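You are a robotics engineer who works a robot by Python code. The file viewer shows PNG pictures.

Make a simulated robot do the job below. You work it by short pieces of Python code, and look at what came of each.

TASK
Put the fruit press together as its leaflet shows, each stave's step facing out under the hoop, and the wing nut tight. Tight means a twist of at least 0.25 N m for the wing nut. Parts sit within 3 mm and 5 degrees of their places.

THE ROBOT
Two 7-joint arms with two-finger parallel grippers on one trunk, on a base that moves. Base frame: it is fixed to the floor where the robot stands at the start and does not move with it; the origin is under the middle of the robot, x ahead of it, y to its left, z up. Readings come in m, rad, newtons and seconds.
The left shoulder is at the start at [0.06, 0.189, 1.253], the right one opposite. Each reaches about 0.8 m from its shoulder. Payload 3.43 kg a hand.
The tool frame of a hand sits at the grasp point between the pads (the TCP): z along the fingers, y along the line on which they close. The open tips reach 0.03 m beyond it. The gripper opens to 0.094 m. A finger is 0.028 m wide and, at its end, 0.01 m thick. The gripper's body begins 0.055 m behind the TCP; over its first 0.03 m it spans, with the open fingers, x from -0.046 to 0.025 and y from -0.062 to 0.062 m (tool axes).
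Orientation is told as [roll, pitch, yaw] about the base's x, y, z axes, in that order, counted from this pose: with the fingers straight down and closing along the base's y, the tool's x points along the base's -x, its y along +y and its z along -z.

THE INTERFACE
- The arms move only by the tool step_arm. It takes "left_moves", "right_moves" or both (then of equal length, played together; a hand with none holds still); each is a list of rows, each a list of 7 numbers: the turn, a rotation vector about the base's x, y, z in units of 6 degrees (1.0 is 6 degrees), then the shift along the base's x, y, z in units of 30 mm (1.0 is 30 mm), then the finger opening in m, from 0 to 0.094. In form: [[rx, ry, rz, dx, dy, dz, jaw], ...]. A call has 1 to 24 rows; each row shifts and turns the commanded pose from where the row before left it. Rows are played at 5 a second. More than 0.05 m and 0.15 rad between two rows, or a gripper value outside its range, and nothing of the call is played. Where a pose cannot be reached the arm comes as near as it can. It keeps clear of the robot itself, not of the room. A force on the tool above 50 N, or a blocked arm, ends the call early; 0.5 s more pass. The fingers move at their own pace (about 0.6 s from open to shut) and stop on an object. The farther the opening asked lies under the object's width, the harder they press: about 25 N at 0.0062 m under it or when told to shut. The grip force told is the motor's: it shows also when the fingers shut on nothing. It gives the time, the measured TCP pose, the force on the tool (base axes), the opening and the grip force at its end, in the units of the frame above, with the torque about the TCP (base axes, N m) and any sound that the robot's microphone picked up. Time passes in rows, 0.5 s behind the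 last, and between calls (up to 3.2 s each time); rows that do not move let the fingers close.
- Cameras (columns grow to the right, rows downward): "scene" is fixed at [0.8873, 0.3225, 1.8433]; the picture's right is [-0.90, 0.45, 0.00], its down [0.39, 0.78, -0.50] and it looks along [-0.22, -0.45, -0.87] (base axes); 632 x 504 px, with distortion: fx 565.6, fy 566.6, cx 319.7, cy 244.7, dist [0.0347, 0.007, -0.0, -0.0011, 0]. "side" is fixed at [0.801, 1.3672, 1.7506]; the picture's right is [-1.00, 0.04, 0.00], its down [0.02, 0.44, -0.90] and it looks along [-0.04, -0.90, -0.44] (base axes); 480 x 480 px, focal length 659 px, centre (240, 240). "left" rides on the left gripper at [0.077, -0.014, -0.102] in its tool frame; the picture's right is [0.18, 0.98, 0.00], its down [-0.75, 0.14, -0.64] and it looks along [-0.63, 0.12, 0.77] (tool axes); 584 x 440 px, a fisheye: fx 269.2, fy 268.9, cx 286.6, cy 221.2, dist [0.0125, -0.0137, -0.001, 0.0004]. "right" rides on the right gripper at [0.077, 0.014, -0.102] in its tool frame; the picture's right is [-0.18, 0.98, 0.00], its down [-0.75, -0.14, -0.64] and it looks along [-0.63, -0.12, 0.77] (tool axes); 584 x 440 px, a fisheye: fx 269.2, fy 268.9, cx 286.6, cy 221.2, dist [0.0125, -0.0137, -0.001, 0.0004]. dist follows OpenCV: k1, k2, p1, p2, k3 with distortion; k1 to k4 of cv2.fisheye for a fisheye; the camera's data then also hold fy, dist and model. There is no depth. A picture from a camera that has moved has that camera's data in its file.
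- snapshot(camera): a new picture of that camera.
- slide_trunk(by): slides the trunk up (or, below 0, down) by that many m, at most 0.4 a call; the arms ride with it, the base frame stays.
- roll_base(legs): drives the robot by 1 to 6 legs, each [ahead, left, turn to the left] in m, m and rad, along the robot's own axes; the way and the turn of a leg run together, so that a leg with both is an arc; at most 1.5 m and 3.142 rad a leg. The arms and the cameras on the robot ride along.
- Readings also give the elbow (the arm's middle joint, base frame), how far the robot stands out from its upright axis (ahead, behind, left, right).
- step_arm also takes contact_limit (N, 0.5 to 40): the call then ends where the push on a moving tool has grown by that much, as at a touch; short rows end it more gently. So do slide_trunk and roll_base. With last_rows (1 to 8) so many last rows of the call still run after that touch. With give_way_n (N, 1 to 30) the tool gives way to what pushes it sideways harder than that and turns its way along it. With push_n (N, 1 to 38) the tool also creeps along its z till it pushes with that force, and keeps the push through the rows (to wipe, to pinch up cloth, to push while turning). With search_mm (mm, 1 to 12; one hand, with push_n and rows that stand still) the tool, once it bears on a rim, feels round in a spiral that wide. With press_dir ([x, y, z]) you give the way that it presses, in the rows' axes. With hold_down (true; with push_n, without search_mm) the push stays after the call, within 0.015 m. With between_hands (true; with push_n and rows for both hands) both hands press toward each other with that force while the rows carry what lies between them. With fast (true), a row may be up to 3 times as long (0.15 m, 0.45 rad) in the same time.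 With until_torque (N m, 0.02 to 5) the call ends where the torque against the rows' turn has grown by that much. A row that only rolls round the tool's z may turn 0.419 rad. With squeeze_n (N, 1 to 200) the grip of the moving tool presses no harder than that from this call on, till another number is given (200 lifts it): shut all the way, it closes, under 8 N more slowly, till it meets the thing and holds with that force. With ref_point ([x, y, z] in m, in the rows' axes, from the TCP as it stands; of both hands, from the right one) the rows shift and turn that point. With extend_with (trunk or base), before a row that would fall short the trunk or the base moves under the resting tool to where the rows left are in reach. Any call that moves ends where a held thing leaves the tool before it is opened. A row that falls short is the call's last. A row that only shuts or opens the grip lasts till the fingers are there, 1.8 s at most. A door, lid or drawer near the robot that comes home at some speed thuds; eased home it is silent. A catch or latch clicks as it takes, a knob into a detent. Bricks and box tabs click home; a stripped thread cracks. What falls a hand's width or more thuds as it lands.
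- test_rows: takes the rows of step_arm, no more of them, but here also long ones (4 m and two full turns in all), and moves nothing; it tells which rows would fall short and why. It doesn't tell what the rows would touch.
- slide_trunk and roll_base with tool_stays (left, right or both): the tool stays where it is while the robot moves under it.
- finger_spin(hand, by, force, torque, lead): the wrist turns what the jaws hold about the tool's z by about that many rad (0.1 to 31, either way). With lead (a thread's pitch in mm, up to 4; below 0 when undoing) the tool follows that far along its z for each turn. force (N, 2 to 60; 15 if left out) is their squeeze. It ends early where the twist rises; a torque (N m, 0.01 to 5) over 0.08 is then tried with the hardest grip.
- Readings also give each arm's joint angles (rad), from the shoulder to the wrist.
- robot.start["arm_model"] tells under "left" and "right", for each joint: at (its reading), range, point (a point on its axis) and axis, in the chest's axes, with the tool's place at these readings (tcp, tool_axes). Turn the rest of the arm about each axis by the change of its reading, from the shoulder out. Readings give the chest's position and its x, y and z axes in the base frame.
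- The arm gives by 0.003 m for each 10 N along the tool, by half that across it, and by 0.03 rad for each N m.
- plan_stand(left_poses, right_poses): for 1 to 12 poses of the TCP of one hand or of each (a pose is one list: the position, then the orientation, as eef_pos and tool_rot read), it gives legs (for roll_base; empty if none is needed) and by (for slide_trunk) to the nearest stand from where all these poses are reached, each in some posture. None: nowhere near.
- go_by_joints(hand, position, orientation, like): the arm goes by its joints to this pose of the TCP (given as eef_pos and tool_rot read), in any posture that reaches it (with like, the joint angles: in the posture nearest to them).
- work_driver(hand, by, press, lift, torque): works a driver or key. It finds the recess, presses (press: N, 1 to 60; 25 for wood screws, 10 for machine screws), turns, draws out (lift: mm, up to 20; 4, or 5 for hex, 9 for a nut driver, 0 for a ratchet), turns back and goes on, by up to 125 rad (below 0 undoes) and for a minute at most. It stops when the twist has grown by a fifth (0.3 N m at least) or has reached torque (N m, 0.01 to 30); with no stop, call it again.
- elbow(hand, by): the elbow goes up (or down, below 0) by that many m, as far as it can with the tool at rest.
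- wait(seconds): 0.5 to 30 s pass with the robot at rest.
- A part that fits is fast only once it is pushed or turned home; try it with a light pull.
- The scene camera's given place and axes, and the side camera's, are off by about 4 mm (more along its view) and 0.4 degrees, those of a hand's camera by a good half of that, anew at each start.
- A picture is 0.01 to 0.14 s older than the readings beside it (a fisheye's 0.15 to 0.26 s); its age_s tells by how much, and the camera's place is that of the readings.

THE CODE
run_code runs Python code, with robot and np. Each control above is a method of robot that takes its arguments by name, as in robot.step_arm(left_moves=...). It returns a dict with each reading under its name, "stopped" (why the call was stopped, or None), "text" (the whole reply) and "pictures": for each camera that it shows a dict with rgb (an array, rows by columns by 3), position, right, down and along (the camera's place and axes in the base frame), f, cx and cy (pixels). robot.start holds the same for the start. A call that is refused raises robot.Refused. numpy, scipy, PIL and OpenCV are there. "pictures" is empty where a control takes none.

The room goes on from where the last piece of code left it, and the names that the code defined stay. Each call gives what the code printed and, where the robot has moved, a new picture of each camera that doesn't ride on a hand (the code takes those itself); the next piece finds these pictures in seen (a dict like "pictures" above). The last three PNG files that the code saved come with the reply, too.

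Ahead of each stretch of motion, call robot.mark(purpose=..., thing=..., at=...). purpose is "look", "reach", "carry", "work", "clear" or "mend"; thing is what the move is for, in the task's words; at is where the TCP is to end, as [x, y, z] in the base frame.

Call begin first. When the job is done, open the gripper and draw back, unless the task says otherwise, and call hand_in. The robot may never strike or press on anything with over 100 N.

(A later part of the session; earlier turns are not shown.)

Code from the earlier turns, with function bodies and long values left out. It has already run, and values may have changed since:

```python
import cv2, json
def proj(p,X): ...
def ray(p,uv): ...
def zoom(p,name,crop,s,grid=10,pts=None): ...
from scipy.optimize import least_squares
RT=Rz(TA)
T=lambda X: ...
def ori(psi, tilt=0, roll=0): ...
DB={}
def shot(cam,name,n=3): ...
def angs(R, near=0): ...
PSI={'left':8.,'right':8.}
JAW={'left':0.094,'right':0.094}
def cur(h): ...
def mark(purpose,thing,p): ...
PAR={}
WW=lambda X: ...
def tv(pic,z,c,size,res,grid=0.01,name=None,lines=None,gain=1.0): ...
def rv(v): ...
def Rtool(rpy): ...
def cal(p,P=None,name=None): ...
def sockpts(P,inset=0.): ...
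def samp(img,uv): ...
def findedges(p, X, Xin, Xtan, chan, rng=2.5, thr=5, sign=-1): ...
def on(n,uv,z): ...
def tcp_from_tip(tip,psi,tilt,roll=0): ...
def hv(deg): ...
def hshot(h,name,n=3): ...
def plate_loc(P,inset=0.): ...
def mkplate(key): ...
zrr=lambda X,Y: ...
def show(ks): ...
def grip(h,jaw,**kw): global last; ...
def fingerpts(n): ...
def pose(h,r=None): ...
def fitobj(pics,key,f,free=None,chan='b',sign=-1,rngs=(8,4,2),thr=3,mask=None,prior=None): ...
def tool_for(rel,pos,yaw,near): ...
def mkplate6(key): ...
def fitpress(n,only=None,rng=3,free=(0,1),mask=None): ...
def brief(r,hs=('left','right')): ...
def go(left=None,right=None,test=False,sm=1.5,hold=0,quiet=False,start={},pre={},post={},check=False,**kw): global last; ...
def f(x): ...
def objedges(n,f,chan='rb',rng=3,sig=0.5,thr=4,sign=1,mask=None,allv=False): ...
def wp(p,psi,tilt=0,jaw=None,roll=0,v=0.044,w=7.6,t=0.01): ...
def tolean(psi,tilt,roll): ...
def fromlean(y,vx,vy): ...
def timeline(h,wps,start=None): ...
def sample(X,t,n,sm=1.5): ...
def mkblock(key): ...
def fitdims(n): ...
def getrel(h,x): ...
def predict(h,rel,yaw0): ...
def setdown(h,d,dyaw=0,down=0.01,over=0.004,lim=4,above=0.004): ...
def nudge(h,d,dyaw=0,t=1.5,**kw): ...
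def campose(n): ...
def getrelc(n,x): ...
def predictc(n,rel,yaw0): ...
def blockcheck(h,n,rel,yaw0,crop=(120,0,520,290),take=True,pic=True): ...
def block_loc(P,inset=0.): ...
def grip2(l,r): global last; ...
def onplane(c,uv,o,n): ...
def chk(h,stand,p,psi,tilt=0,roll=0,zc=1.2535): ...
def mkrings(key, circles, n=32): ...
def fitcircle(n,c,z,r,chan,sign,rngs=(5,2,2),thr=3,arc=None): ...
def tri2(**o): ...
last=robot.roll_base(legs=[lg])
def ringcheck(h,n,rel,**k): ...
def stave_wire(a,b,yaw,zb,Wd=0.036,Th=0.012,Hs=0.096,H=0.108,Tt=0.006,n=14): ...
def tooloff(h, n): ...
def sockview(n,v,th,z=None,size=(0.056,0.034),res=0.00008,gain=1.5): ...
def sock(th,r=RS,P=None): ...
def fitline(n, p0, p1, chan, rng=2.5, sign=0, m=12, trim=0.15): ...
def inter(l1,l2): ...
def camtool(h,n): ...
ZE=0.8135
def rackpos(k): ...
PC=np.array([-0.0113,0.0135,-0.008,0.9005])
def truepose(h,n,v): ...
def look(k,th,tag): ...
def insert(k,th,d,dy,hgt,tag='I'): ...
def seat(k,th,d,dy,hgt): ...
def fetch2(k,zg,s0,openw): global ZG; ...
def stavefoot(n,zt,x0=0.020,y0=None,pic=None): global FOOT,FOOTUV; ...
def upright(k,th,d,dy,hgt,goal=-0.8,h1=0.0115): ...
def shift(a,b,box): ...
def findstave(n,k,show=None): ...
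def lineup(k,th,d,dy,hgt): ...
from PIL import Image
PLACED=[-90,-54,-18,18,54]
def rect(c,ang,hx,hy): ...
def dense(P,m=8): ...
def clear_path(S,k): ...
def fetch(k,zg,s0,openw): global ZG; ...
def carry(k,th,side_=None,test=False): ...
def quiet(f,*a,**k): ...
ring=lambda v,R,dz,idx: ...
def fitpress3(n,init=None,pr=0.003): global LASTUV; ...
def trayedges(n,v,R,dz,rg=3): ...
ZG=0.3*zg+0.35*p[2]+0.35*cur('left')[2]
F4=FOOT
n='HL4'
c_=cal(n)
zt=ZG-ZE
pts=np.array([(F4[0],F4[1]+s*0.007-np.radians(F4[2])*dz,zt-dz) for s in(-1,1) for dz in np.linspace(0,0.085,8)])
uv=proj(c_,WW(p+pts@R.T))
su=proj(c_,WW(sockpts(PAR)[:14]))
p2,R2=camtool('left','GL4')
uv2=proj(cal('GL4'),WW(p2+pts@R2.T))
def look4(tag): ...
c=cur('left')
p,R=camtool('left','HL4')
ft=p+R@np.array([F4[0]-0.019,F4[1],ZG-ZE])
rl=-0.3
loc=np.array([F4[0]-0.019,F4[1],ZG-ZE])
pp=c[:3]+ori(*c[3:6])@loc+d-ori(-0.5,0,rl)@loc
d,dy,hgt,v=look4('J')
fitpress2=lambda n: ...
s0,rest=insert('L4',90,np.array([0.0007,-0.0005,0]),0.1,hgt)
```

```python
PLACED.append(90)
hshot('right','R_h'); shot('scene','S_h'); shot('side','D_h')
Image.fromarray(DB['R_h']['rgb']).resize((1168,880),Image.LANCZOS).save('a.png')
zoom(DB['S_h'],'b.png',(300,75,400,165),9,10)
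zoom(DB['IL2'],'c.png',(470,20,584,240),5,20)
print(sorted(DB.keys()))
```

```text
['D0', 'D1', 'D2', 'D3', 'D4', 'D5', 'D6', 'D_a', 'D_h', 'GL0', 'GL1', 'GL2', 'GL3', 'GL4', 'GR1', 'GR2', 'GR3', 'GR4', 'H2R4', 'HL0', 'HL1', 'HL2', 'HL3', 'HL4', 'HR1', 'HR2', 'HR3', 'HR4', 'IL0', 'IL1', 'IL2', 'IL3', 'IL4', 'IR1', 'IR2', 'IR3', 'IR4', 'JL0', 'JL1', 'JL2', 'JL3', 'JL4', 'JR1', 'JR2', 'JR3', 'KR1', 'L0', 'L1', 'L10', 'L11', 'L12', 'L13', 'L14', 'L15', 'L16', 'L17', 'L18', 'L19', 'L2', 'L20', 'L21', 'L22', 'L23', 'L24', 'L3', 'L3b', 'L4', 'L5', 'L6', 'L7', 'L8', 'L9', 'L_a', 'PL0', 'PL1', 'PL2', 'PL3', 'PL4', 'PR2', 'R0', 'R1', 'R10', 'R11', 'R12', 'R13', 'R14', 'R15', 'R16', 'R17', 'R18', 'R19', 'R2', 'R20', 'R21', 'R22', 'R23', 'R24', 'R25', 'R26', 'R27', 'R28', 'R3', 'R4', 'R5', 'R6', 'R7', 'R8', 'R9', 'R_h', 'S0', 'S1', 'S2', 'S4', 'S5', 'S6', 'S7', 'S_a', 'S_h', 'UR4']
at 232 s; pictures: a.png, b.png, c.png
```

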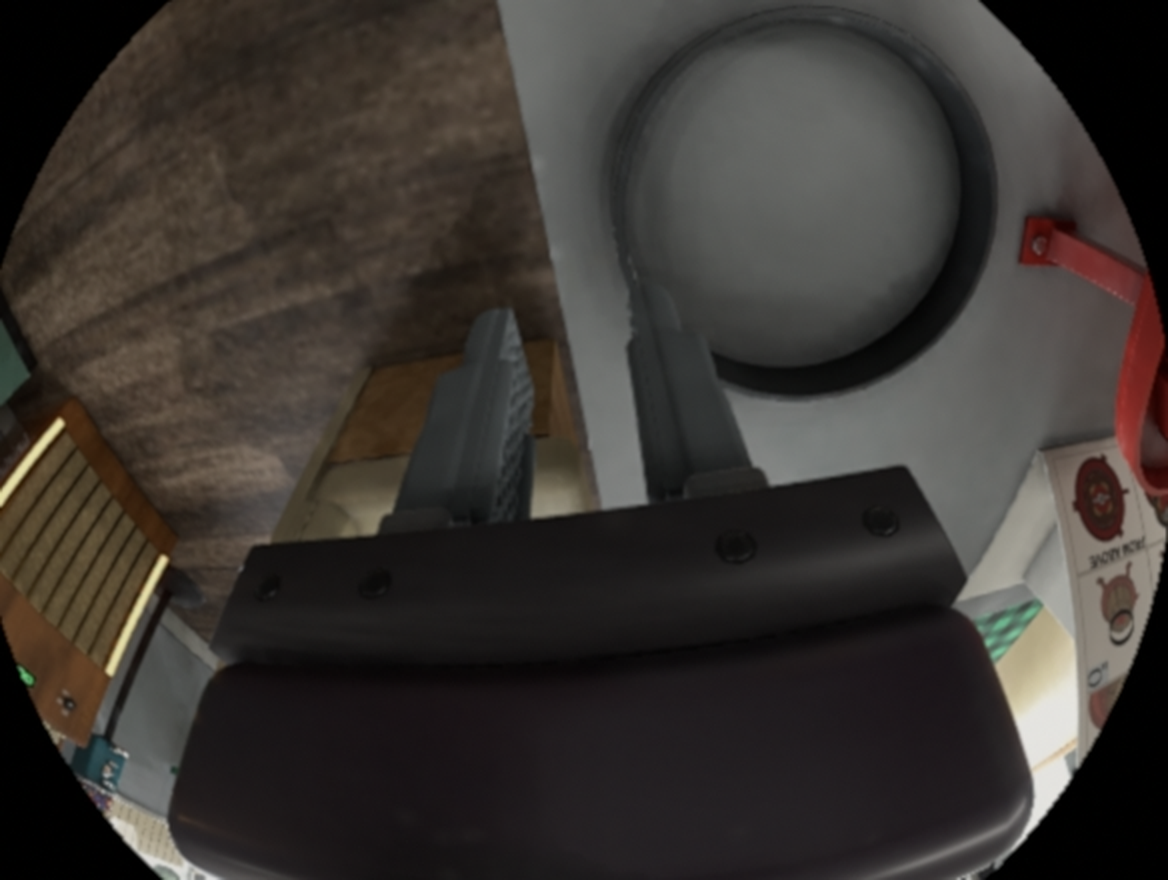

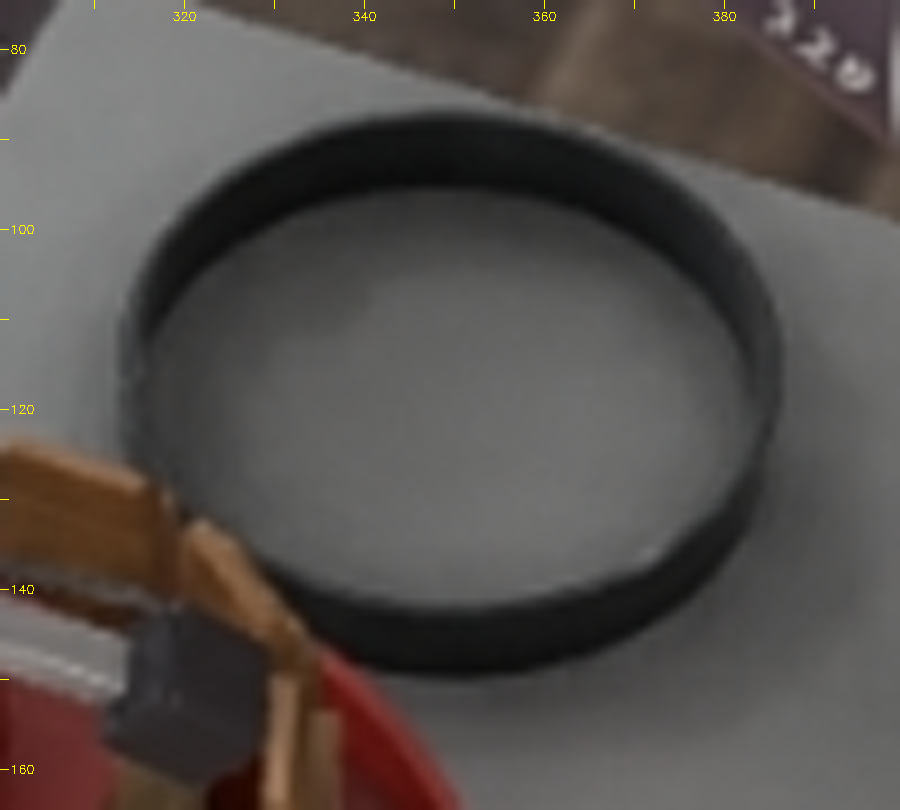

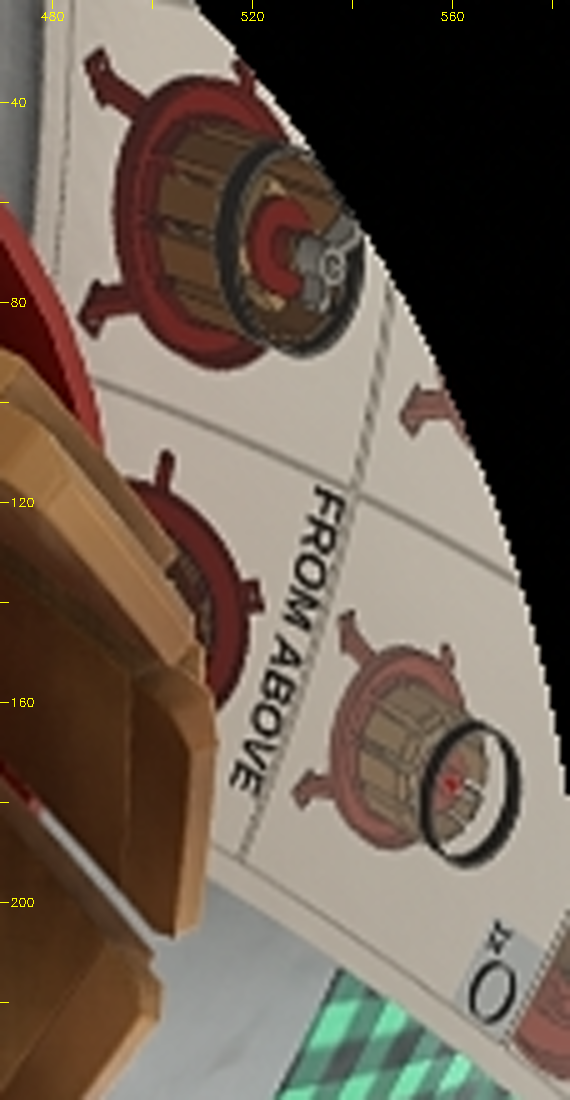

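```python
TH=np.linspace(0,2*np.pi,72,endpoint=False); U=np.c_[np.cos(TH),np.sin(TH),0*TH]
def hooppts(x,cam,inset=0,tl=(0,0)):
    a,b,z0,Ro,Ri,h=x; C=np.array([a,b,z0]); Rr=rv([tl[0],tl[1],0]); V=U@Rr.T; Z=Rr[:,2]
    vis_out=((cam-(C+V*Ro))*V).sum(1)   # >0: outer wall seen
    far=vis_out<0
    Po=C+V*(Ro-inset)+np.outer(np.where(far,h,0),Z); Pi=C+V*(Ri+inset)+np.outer(np.where(far,0,h),Z)
    return np.r_[Po,Pi],np.r_[vis_out,vis_out]
def hoopedges(n,x,rg,tl=(0,0),thr=7):
    c=cal(n); cam=T(c['position']); X,vo=hooppts(x,cam,0,tl); Xin,_=hooppts(x,cam,0.001,tl); Xt=X+np.cross(Xin-X,[0,0,1.]); rgb=DB[n]['rgb'].astype(float)
    ok,uv,nr=findedges(c,X,Xin,Xt,rgb.mean(2),rg,thr,-1); ok&=np.abs(vo)>0.25*np.linalg.norm(cam-X[0])*0.5
    i=np.stack([samp(rgb[...,j],uv+nr*1.8) for j in range(3)],1); o=np.stack([samp(rgb[...,j],uv-nr*2.5) for j in range(3)],1)
    ok&=(np.ptp(i,axis=1)<14)&(i.mean(1)<75)&(np.ptp(o,axis=1)<16)&(o.mean(1)>70)
    idx=np.where(ok)[0]; return idx,uv[idx],nr[idx]
hn=['R_h','R27','HR2','JR2','IR2','S_h']
x=np.array([-0.032,-0.257,0.802,0.0875,0.0845,0.022]); off=np.zeros((len(hn),3))
for rg in(7,4,2.5,2):
    E=[hoopedges(n,x+np.r_[o,0,0,0],rg) for n,o in zip(hn,off)]
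    def res(q):
        x=q[:6]; off=q[6:].reshape(-1,3); r=[((proj(cal(n),WW(hooppts(x+np.r_[o,0,0,0],T(cal(n)['position']))[0][e[0]]))-e[1])*e[2]).sum(1)/0.3 for n,o,e in zip(hn,off,E)]
        return np.r_[np.concatenate(r),off.ravel()/0.0012,(x[2]-0.802)/0.0005]
    r=least_squares(res,np.r_[x,off.ravel()],loss='cauchy',x_scale=1e-3); x=r.x[:6]; off=r.x[6:].reshape(-1,3)
    print(np.round(x*1000,2),[len(e[0]) for e in E],np.median(np.abs(r.fun))*0.3)
print(np.round(off*1000,1)); HOOP=x
zoom(DB['R_h'],'a.png',(290,0,510,210),4,20,pts=proj(cal('R_h'),WW(hooppts(x+np.r_[off[0],0,0,0],T(cal('R_h')['position']))[0])))
zoom(DB['JR2'],'b.png',(100,110,240,250),6,20,pts=proj(cal('JR2'),WW(hooppts(x+np.r_[off[3],0,0,0],T(cal('JR2')['position']))[0])))
```

```text
[ -31.05 -257.83  802.     86.86   82.01   24.08] [38, 39, 65, 65, 69, 54] 0.17303115693881618
[ -31.26 -257.94  801.89   86.69   82.08   24.71] [38, 39, 63, 64, 63, 56] 0.17691761582103843
[ -31.24 -257.92  801.95   86.72   82.03   24.55] [36, 35, 62, 63, 60, 58] 0.1611637480435286
[ -31.13 -257.91  801.99   86.81   82.11   24.33] [38, 38, 60, 63, 64, 56] 0.14540575892157467
[[-1.4  0.   0.2]
 [-0.7  0.8  0. ]
 [ 0.3 -0.4 -0.3]
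 [-0.  -1.1 -2.1]
 [ 0.6 -0.1  0.5]
 [ 0.5  0.5  0.1]]
at 232 s; pictures: a.png, b.png
```

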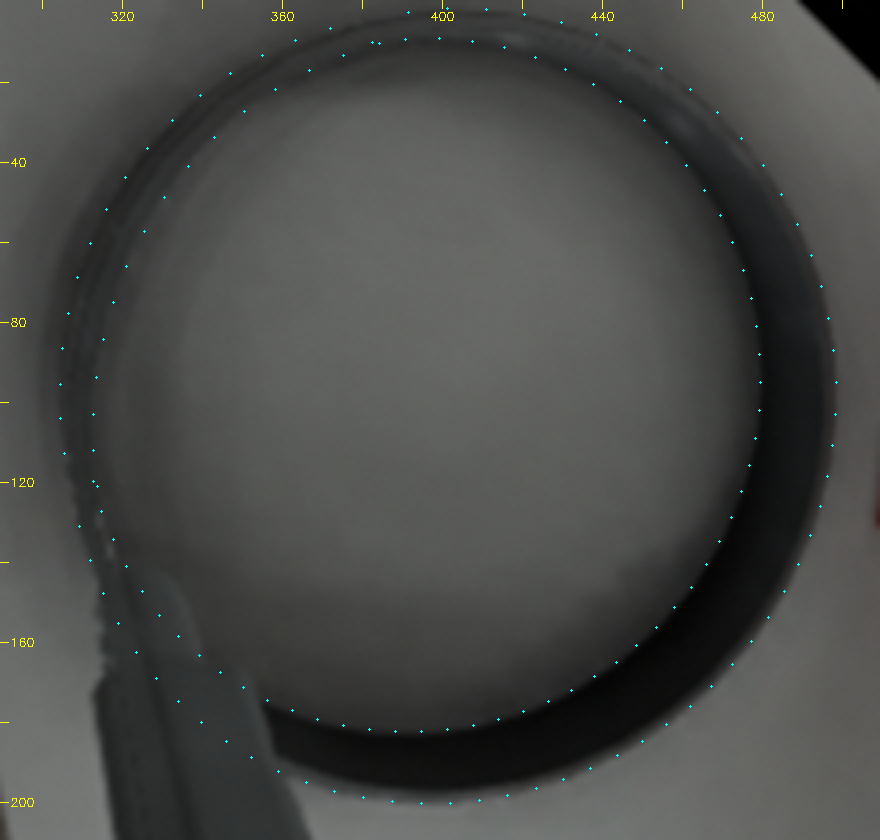

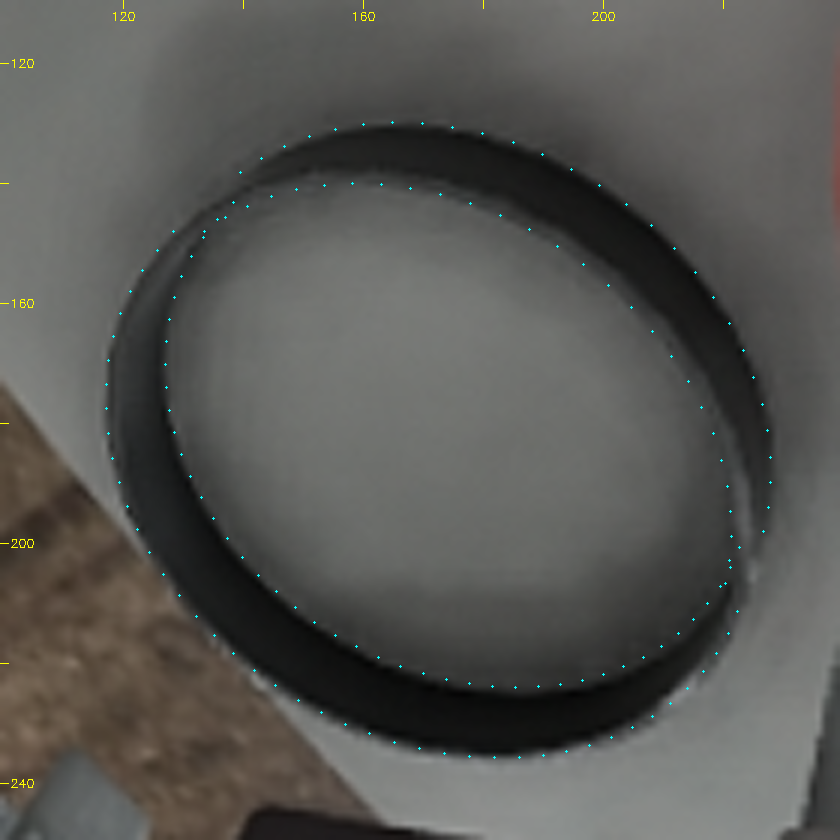

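```python
def backx(n,uv,x):
    p,R=camtool('left',n); c=cal(n); d=R.T@(ray(c,uv)@RT); o=R.T@(T(c['position'])-p); return o+d*(x-o[0])/d[0]
zoom(DB['GL4'],'a.png',(265,150,315,200),18,5); zoom(DB['HL3'],'b.png',(265,150,315,200),18,5)
for nm,uv in dict(foot=(298,115),sh=(306,163),step=(295.5,162),top=(280.5,179.5),top2=(288,180),ch=(295.5,172)).items(): print(nm,np.round(backx('GL4',uv,0.0175)*1000,1))
im=tv('HL4',0.984,PC,0.22,0.00022,name='c.png',gain=1.2)
```

```text
foot [ 17.5   6.5 109.2]
sh [17.5  7.7 22.8]
step [17.5  1.8 21.7]
top [17.5 -5.9  0.9]
top2 [17.5 -2.4  1.6]
ch [17.5  1.5 10.6]
at 232 s; pictures: a.png, b.png, c.png
```

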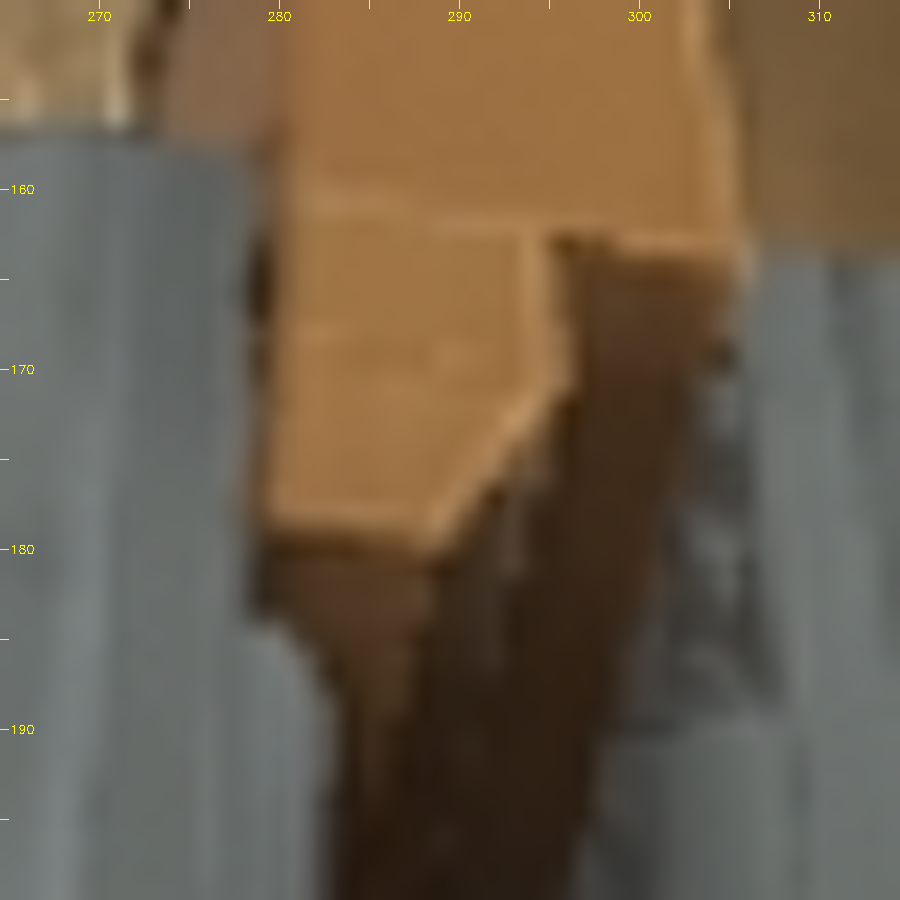

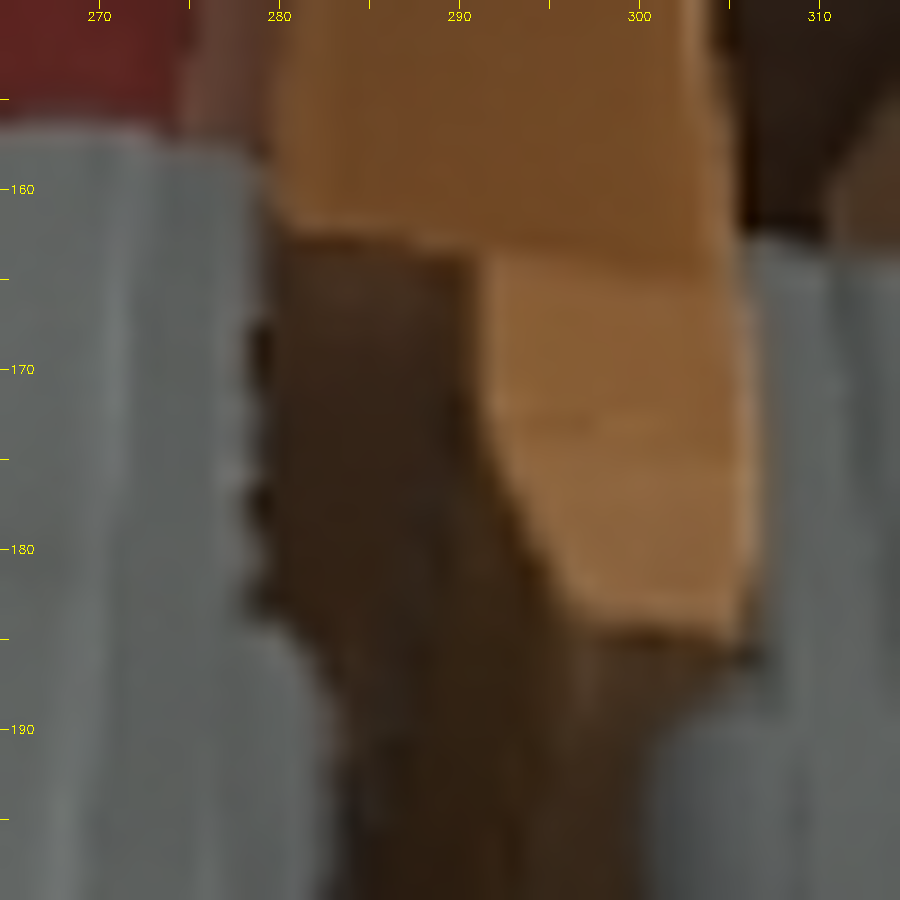

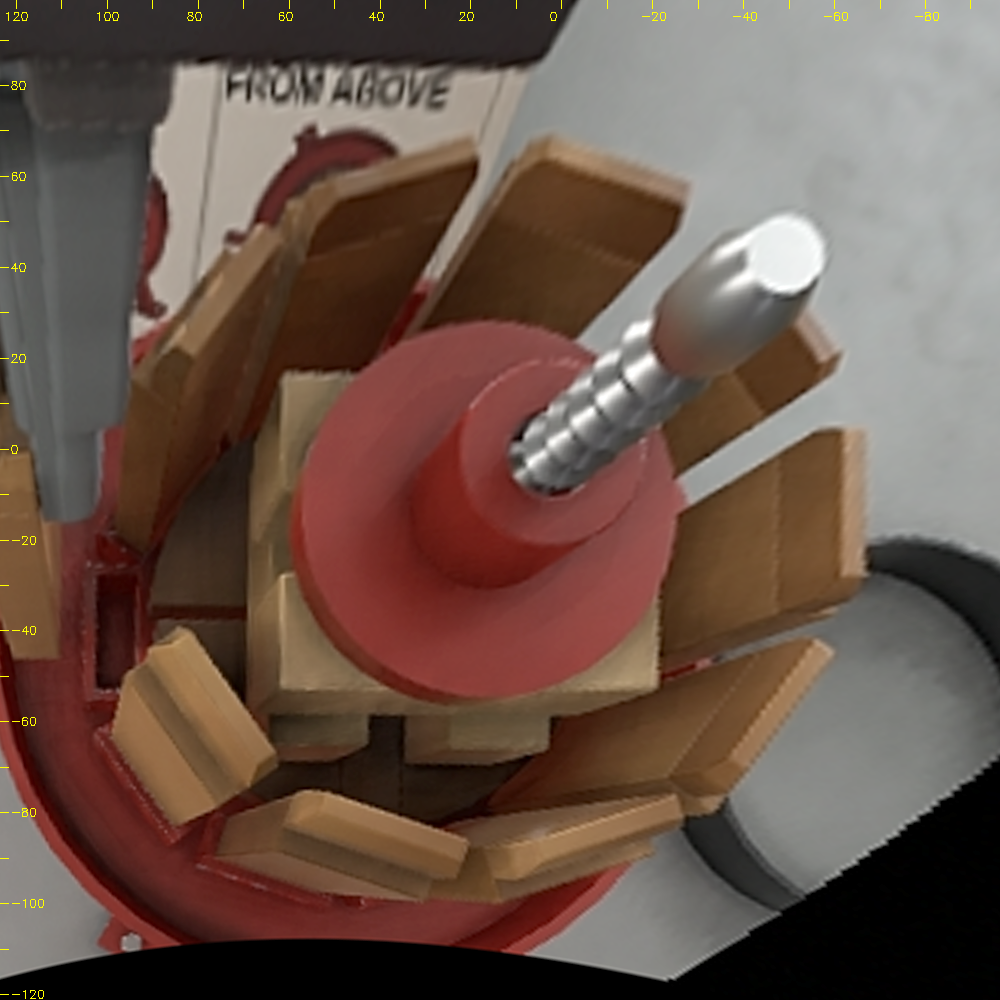

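```python
HC=HOOP[:2].copy(); RG=0.0843
gl=np.array([HC[0],HC[1]+RG,0.8465]); gr=np.array([HC[0],HC[1]-RG,0.8465])
p0=s0[:3]
wl=[wp(p0+[0,0,0.04],s0[3],s0[4],roll=s0[5],t=1.6),wp((-0.052,0.05,1.05),0,0),wp((-0.058,-0.03,1.05),0,0),wp((-0.040,-0.150,1.02),0,0,0.03),wp(gl+[0,-0.002,0.115],0,0,v=0.04),wp(gl+[0,0,0.034],0,0,v=0.03)]
wr=[wp(cur('right')[:3],0,0,t=8),wp(gr+[0,0,0.05],0,0,0.03,t=2),wp(gr+[0,0,0.034],0,0,t=2)]
SS=go(wl,wr,test=True,start={'left':s0},sm=1.2)
print(np.round(SS['left'][:,:3],3)); print(np.round(SS['right'][:,:3],3))
wl2=wl+[wp(gl,0,0),wp(gl+[0,0,0.2],0,0),wp((PC[0],PC[1]+RG,1.11),0,0),wp((PC[0],PC[1]+RG,1.016),0,0)]
wr2=[wp(gr+[0,0,0.034],0,0,t=timeline('left',wl,s0)[1][-1]),wp(gr,0,0),wp(gr+[0,0,0.2],0,0),wp((PC[0],PC[1]-RG,1.11),0,0),wp((PC[0],PC[1]-RG,1.016),0,0)]
SS=go(wl2,wr2,test=True,start={'left':s0},sm=1.2)
```

```text
14 rows: every row is in reach
[[-0.011  0.093  0.993]
 [-0.011  0.093  1.003]
 [-0.012  0.091  1.026]
 [-0.03   0.073  1.041]
 [-0.051  0.041  1.049]
 [-0.056  0.001  1.05 ]
 [-0.056 -0.04   1.047]
 [-0.051 -0.079  1.038]
 [-0.045 -0.119  1.028]
 [-0.039 -0.152  1.011]
 [-0.034 -0.168  0.979]
 [-0.031 -0.175  0.948]
 [-0.031 -0.175  0.92 ]
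 [-0.031 -0.174  0.892]
 [-0.031 -0.174  0.881]]
[[-0.026 -0.36   0.921]
 [-0.026 -0.36   0.921]
 [-0.026 -0.36   0.921]
 [-0.026 -0.36   0.921]
 [-0.026 -0.36   0.921]
 [-0.026 -0.36   0.921]
 [-0.026 -0.36   0.921]
 [-0.026 -0.36   0.921]
 [-0.026 -0.36   0.921]
 [-0.026 -0.359  0.92 ]
 [-0.028 -0.353  0.911]
 [-0.03  -0.345  0.9  ]
 [-0.031 -0.342  0.891]
 [-0.031 -0.342  0.884]
 [-0.031 -0.342  0.881]]
24 rows: every row is in reach
at 232 s; pictures: scene, side
```

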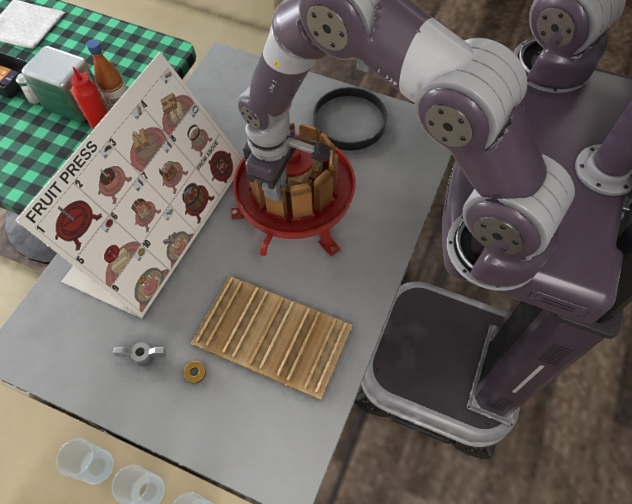

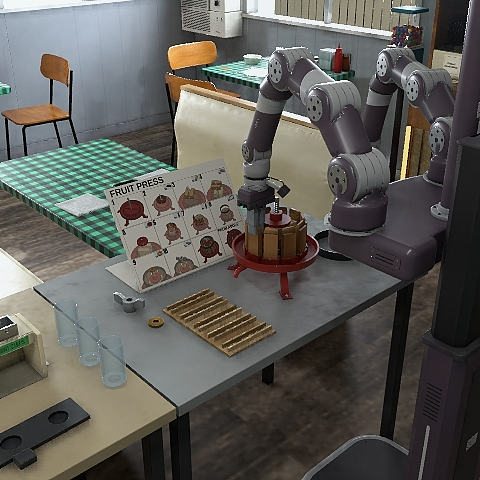

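```python
mark('reach','hoop',gl)
go(wl,wr,check=True,start={'left':s0},pre={'left':0.026},sm=1.2)
hshot('left','L_h1'); hshot('right','R_h1')
def fithoop(n,x0,tilt=False,rgs=(5,3,2),pz=0.003):
    q=np.r_[x0[:3],0,0]; c=cal(n); cam=T(c['position'])
    for rg in rgs:
        e=hoopedges(n,np.r_[q[:3],HOOP[3:]],rg,q[3:])
        r=least_squares(lambda q:np.r_[((proj(c,WW(hooppts(np.r_[q[:3],HOOP[3:]],cam,0,q[3:])[0][e[0]]))-e[1])*e[2]).sum(1)/0.3,(q[2]-x0[2])/pz,q[3:]/(0.03 if tilt else 0.003)],q,loss='cauchy',x_scale=1e-3); q=r.x
    sd=np.sqrt(np.diag(np.linalg.inv(r.jac.T@r.jac)))
    print(n,'hoop',np.round(q*1000,1),'sd',np.round(sd*1000,1),'n',len(e[0]),'med',round(np.median(np.abs(r.fun))*0.3,2)); global HUV; HUV=(e[1],proj(c,WW(hooppts(np.r_[q[:3],HOOP[3:]],cam,0,q[3:])[0]))); return q
for h,n,f in(('left','L_h1','a.png'),('right','R_h1','b.png')):
    q=fithoop(n,HOOP); p,R=camtool(h,n); print(' tool',np.round(p*1000,1),'hoop-tool',np.round((q[:3]-p)*1000,1),'cur',np.round(cur(h)[:3]*1000,1))
    zoom(DB[n],f,(0,0,584,300),2,50,pts=HUV[1])
```

```text
left p [ -36.4 -172.8  882.8] ang [ 0.1 -0.2 -0.1] F [ 0.9 -0.1  0.1] M [-0.03 -0.03  0.04] w 0.0301 g 0.0 q [-0.76  1.24  0.25  1.02 -0.    0.62  0.77]
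right p [ -31.8 -342.1  879.5] ang [ 0.1 -0.2  0.1] F [0.4 0.  0.2] M [0.03 0.02 0.02] w 0.0297 g 0.0 q [ 0.36  1.05  0.27  1.62  0.    0.2  -0.36]
t 236.1 stopped: None |  | chest z 1.2576
  err left [-5.3  0.8  2.3  0.1 -0.2 -0.1] 14 rows 
  err right [-0.7  0.2 -1.   0.1 -0.2  0.1] 14 rows 
L_h1 hoop [ -31.3 -259.2  803.3   44.2    0.9] sd [0.3 0.3 0.3 6.2 3.4] n 36 med 0.52
 tool [ -36.  -173.9  882.6] hoop-tool [  4.7 -85.3 -79.3] cur [ -36.4 -172.8  882.8]
R_h1 hoop [ -34.1 -258.9  803.3    1.4    2.1] sd [0.4 0.2 0.2 3.2 5.3] n 32 med 0.11
 tool [ -33.1 -341.7  880.2] hoop-tool [ -1.1  82.8 -76.9] cur [ -31.8 -342.1  879.5]
at 236 s; pictures: scene, side, a.png, b.png
```

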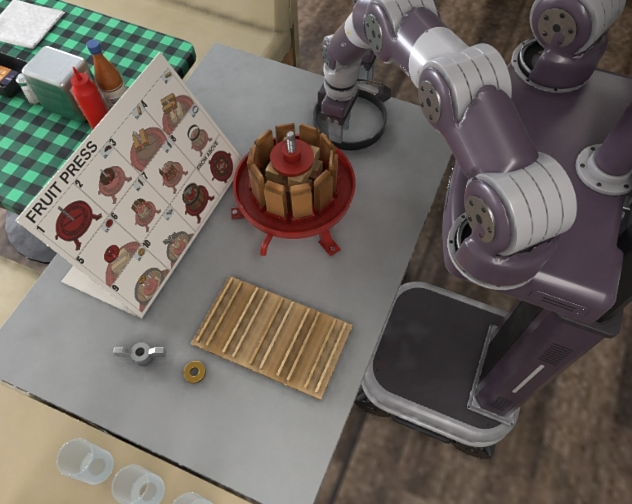

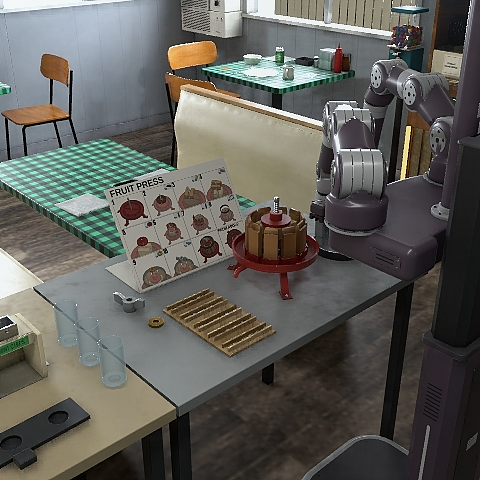

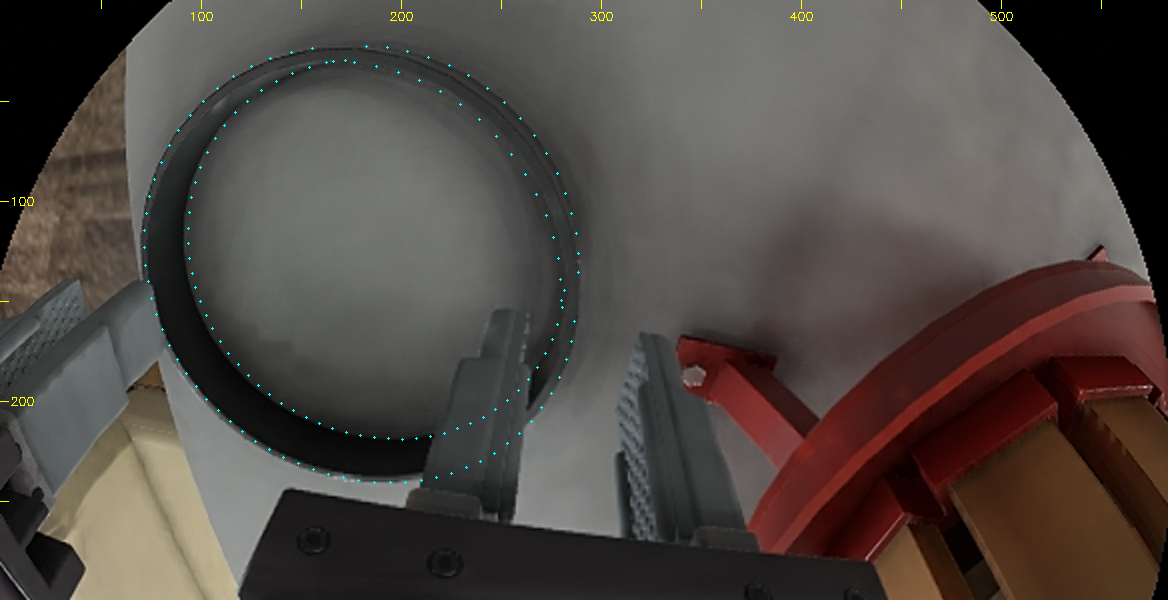

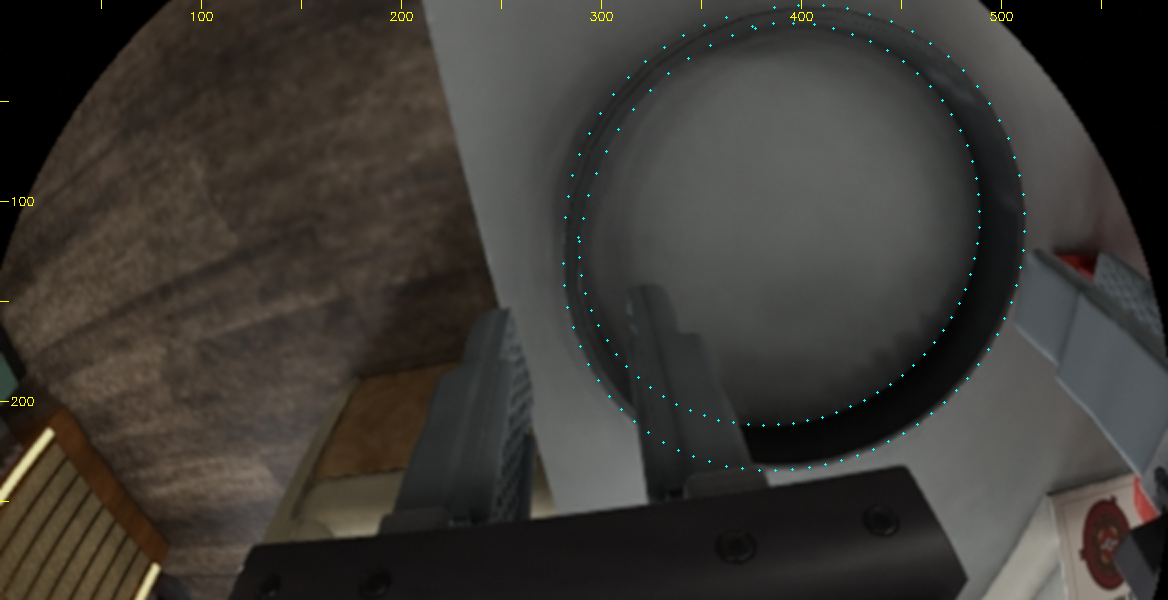

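```python
def gmask(n,h,jaw,uv,mg=4):
    p,R=camtool(h,n); c=cal(n); m=np.zeros(DB[n]['rgb'].shape[:2],np.uint8)
    def boxm(p,R,x,y,z):
        P=np.array([(i,j,k) for i in x for j in np.linspace(*y,5) for k in np.linspace(*z,5)]); q=proj(c,WW(p+P@R.T)); cv2.fillConvexPoly(m,cv2.convexHull(np.round(q).astype(np.int32)),1)
    for s in(-1,1):
        boxm(p,R,(-.014,.014),(s*(jaw/2-.001),s*(jaw/2+.0115)),(0,.031)); boxm(p,R,(-.016,.016),(s*(jaw/2-.001),s*(jaw/2+.02)),(-.055,.008))
    boxm(p,R,(-.046,.026),(-.047,.047),(-.075,-.055))
    o='right' if h=='left' else 'left'; p2,R2=pose(o); boxm(p2,R2,(-.016,.016),(-JAW[o]/2-.013,JAW[o]/2+.013),(-.055,.031))
    m=cv2.dilate(m,np.ones((2*mg+1,2*mg+1),np.uint8)); ii=np.clip(uv.round().astype(int),0,[583,439]); return m[ii[:,1],ii[:,0]]==0
def fithoop(n,h,x0,tilt=False,rgs=(5,3,2),pz=0.003):
    q=np.r_[x0[:3],0,0]; c=cal(n); cam=T(c['position'])
    for rg in rgs:
        e=hoopedges(n,np.r_[q[:3],HOOP[3:]],rg,q[3:]); ok=gmask(n,h,last[h+'_gripper_width'],e[1]); e=[u[ok] for u in e]
        r=least_squares(lambda q:np.r_[((proj(c,WW(hooppts(np.r_[q[:3],HOOP[3:]],cam,0,q[3:])[0][e[0]]))-e[1])*e[2]).sum(1)/0.3,np.repeat([(q[2]-x0[2])/pz,*(q[3:]/(0.03 if tilt else 0.003))],9)/3],q,loss='cauchy',x_scale=1e-3); q=r.x
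    sd=np.sqrt(np.diag(np.linalg.inv(r.jac.T@r.jac)))
    print(n,'hoop',np.round(q*1000,1),'sd',np.round(sd*1000,1),'n',len(e[0]),'med',round(np.median(np.abs(r.fun[:len(e[0])]))*0.3,2)); global HUV; HUV=(e[1],proj(c,WW(hooppts(np.r_[q[:3],HOOP[3:]],cam,0,q[3:])[0])),e[0],r.fun[:len(e[0])]*0.3); return q
DD={}
for h,n,f,bx in(('left','L_h1','a.png',(60,10,300,250)),('right','R_h1','b.png',(275,0,515,240))):
    q=fithoop(n,h,HOOP); p,R=camtool(h,n); DD[h]=q[:3]-p; print(' tool',np.round(p*1000,1),'hoop-tool',np.round((q[:3]-p)*1000,1)); print(dict(zip(HUV[2].tolist(),np.round(HUV[3],1).tolist())))
    zoom(DB[n],f,bx,4,50,pts=HUV[0])
```

```text
L_h1 hoop [ -32.6 -258.4  802.2    0.3    2.2] sd [0.3 0.2 0.3 3.  3.3] n 23 med 0.31
 tool [ -36.  -173.9  882.6] hoop-tool [  3.4 -84.5 -80.4]
{13: 0.5, 14: -0.0, 15: 0.2, 16: -0.5, 41: -1.2, 42: -0.9, 43: -0.6, 44: -0.3, 45: -0.0, 46: 0.2, 47: 0.4, 48: 0.6, 49: 0.8, 50: 0.9, 51: 1.0, 52: 1.5, 60: -0.3, 61: -0.2, 62: -0.2, 63: 0.0, 64: -0.1, 65: -0.2, 67: 0.2}
R_h1 hoop [ -34.1 -258.9  803.3    0.4    0.9] sd [0.3 0.2 0.2 2.9 3. ] n 20 med 0.1
 tool [ -33.1 -341.7  880.2] hoop-tool [ -1.   82.8 -76.9]
{6: -0.4, 7: 0.1, 8: -0.3, 9: 0.1, 10: -0.3, 11: 0.2, 12: -0.1, 13: 0.1, 21: 0.4, 22: 0.1, 23: 0.1, 24: -0.1, 25: 0.1, 26: -0.2, 27: 0.1, 28: -0.2, 57: -0.0, 58: -0.0, 59: 0.2, 60: -0.0}
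at 236 s; pictures: a.png, b.png
```

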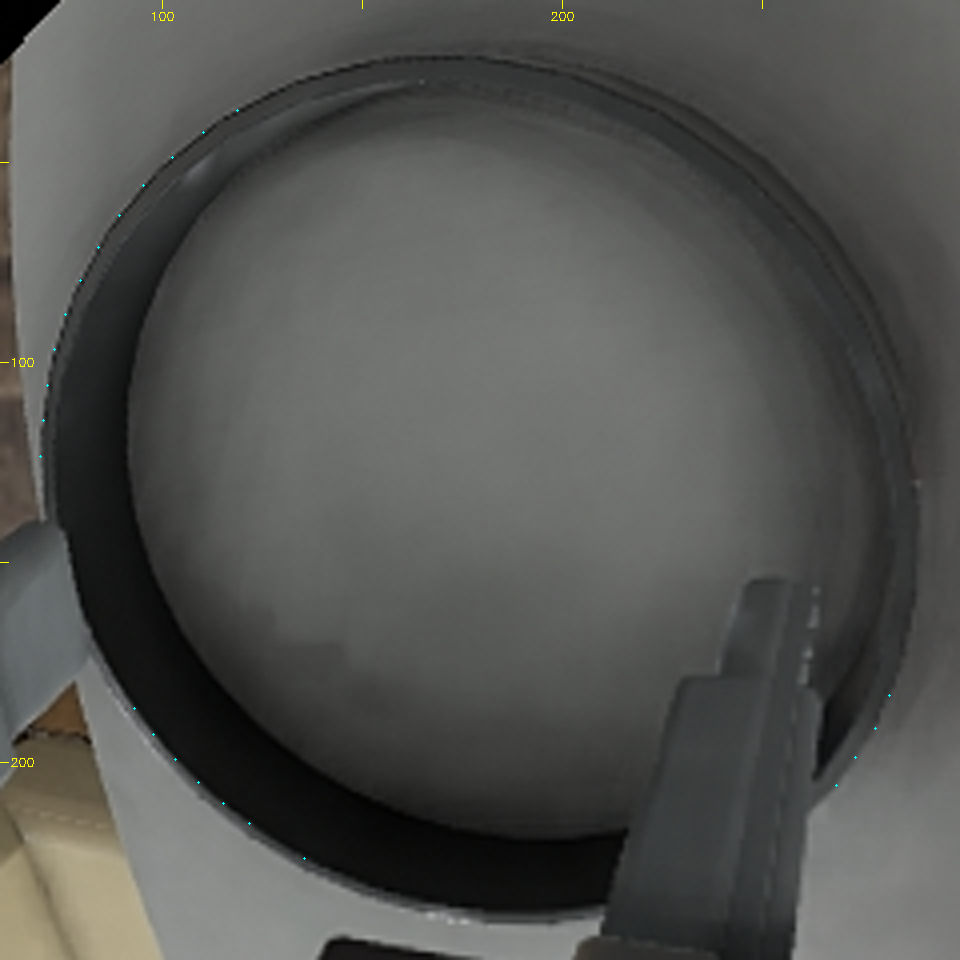

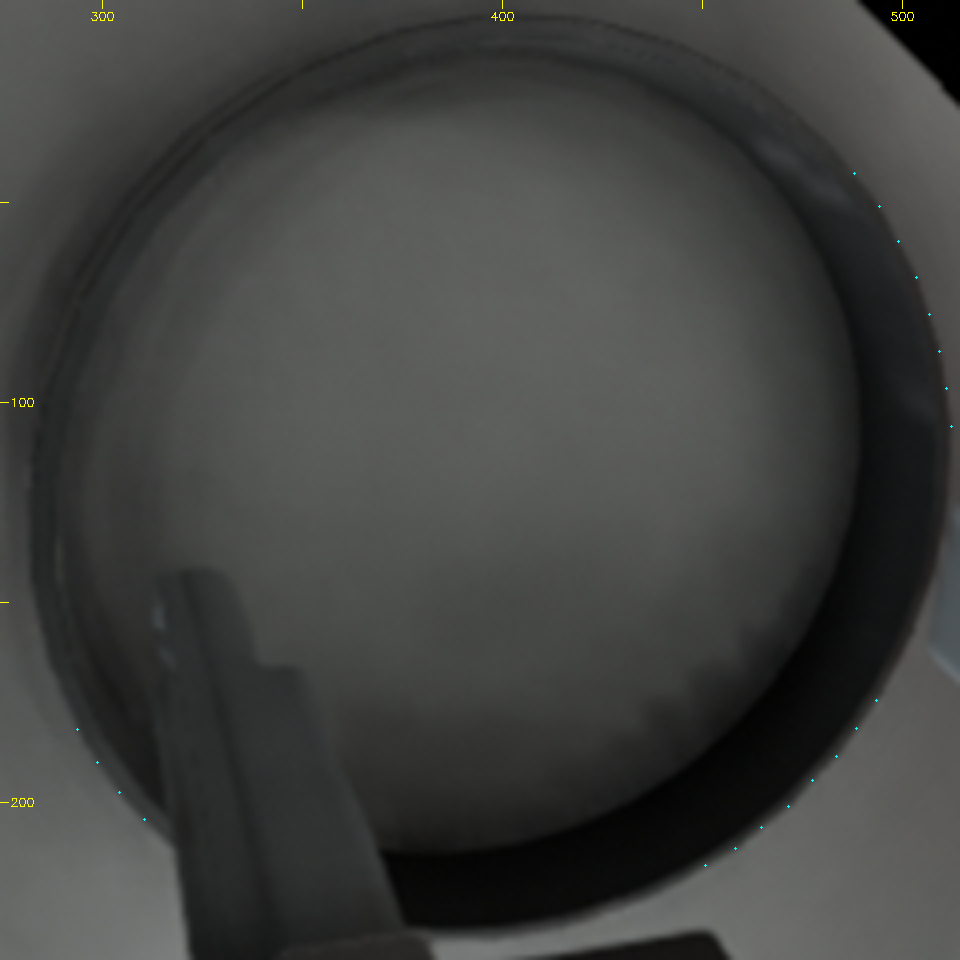

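```python
cl=cur('left'); cr=cur('right')
dl=np.array([0.0038,-0.0004,-0.036]); dr=np.array([-0.0008,-0.0012,-0.033])
go([wp(cl[:3]+dl*[1,1,0.4],0,0,v=0.012),wp(cl[:3]+dl,0,0,0.02,v=0.009)],[wp(cr[:3]+dr*[1,1,0.4],0,0,v=0.012),wp(cr[:3]+dr,0,0,0.02,v=0.009)],sm=0.8)
hshot('left','L_h2'); hshot('right','R_h2')
for h,n,f,bx in(('left','L_h2','a.png',(40,10,330,290)),('right','R_h2','b.png',(250,0,540,280))):
    q=fithoop(n,h,HOOP); p,R=camtool(h,n); DD[h]=q[:3]-p; print(' tool',np.round(p*1000,1),'hoop-tool',np.round((q[:3]-p)*1000,1),'overlap',round((q[2]+HOOP[5]-p[2]+0.030)*1000,1))
    zoom(DB[n],f,bx,3,50,pts=HUV[1])
```

```text
left p [ -28.9 -170.2  844.3] ang [ 0.1  0.  -0.1] F [ 0.6 -0.  -0.8] M [ 0.03  0.02 -0.01] w 0.0196 g 0.1 q [-0.75  1.39  0.21  0.9   0.    0.64  0.75]
right p [ -32.7 -342.2  846.6] ang [ 0.1  0.  -0.2] F [-0.3 -0.7  0.3] M [0.03 0.02 0.01] w 0.0198 g 0.1 q [ 0.36  1.14  0.28  1.54  0.01  0.18 -0.38]
t 237.8 stopped: None |  | chest z 1.2576
  err left [ 3.7  3.1 -2.5  0.1  0.  -0.1] 5 rows 
  err right [-0.1  1.1  0.1  0.1  0.  -0.2] 5 rows 
L_h2 hoop [ -29.3 -262.   801.4    1.1    1.2] sd [0.5 1.3 0.8 3.  3. ] n 19 med 0.18
 tool [ -28.1 -172.2  845.1] hoop-tool [ -1.2 -89.8 -43.7] overlap 10.7
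R_h2 hoop [ -32.7 -257.9  803.1    0.1   -0.7] sd [0.2 0.3 0.2 2.9 2.4] n 19 med 0.1
 tool [ -33.  -342.4  846.7] hoop-tool [  0.3  84.5 -43.6] overlap 10.7
at 238 s; pictures: scene, side, a.png, b.png
```

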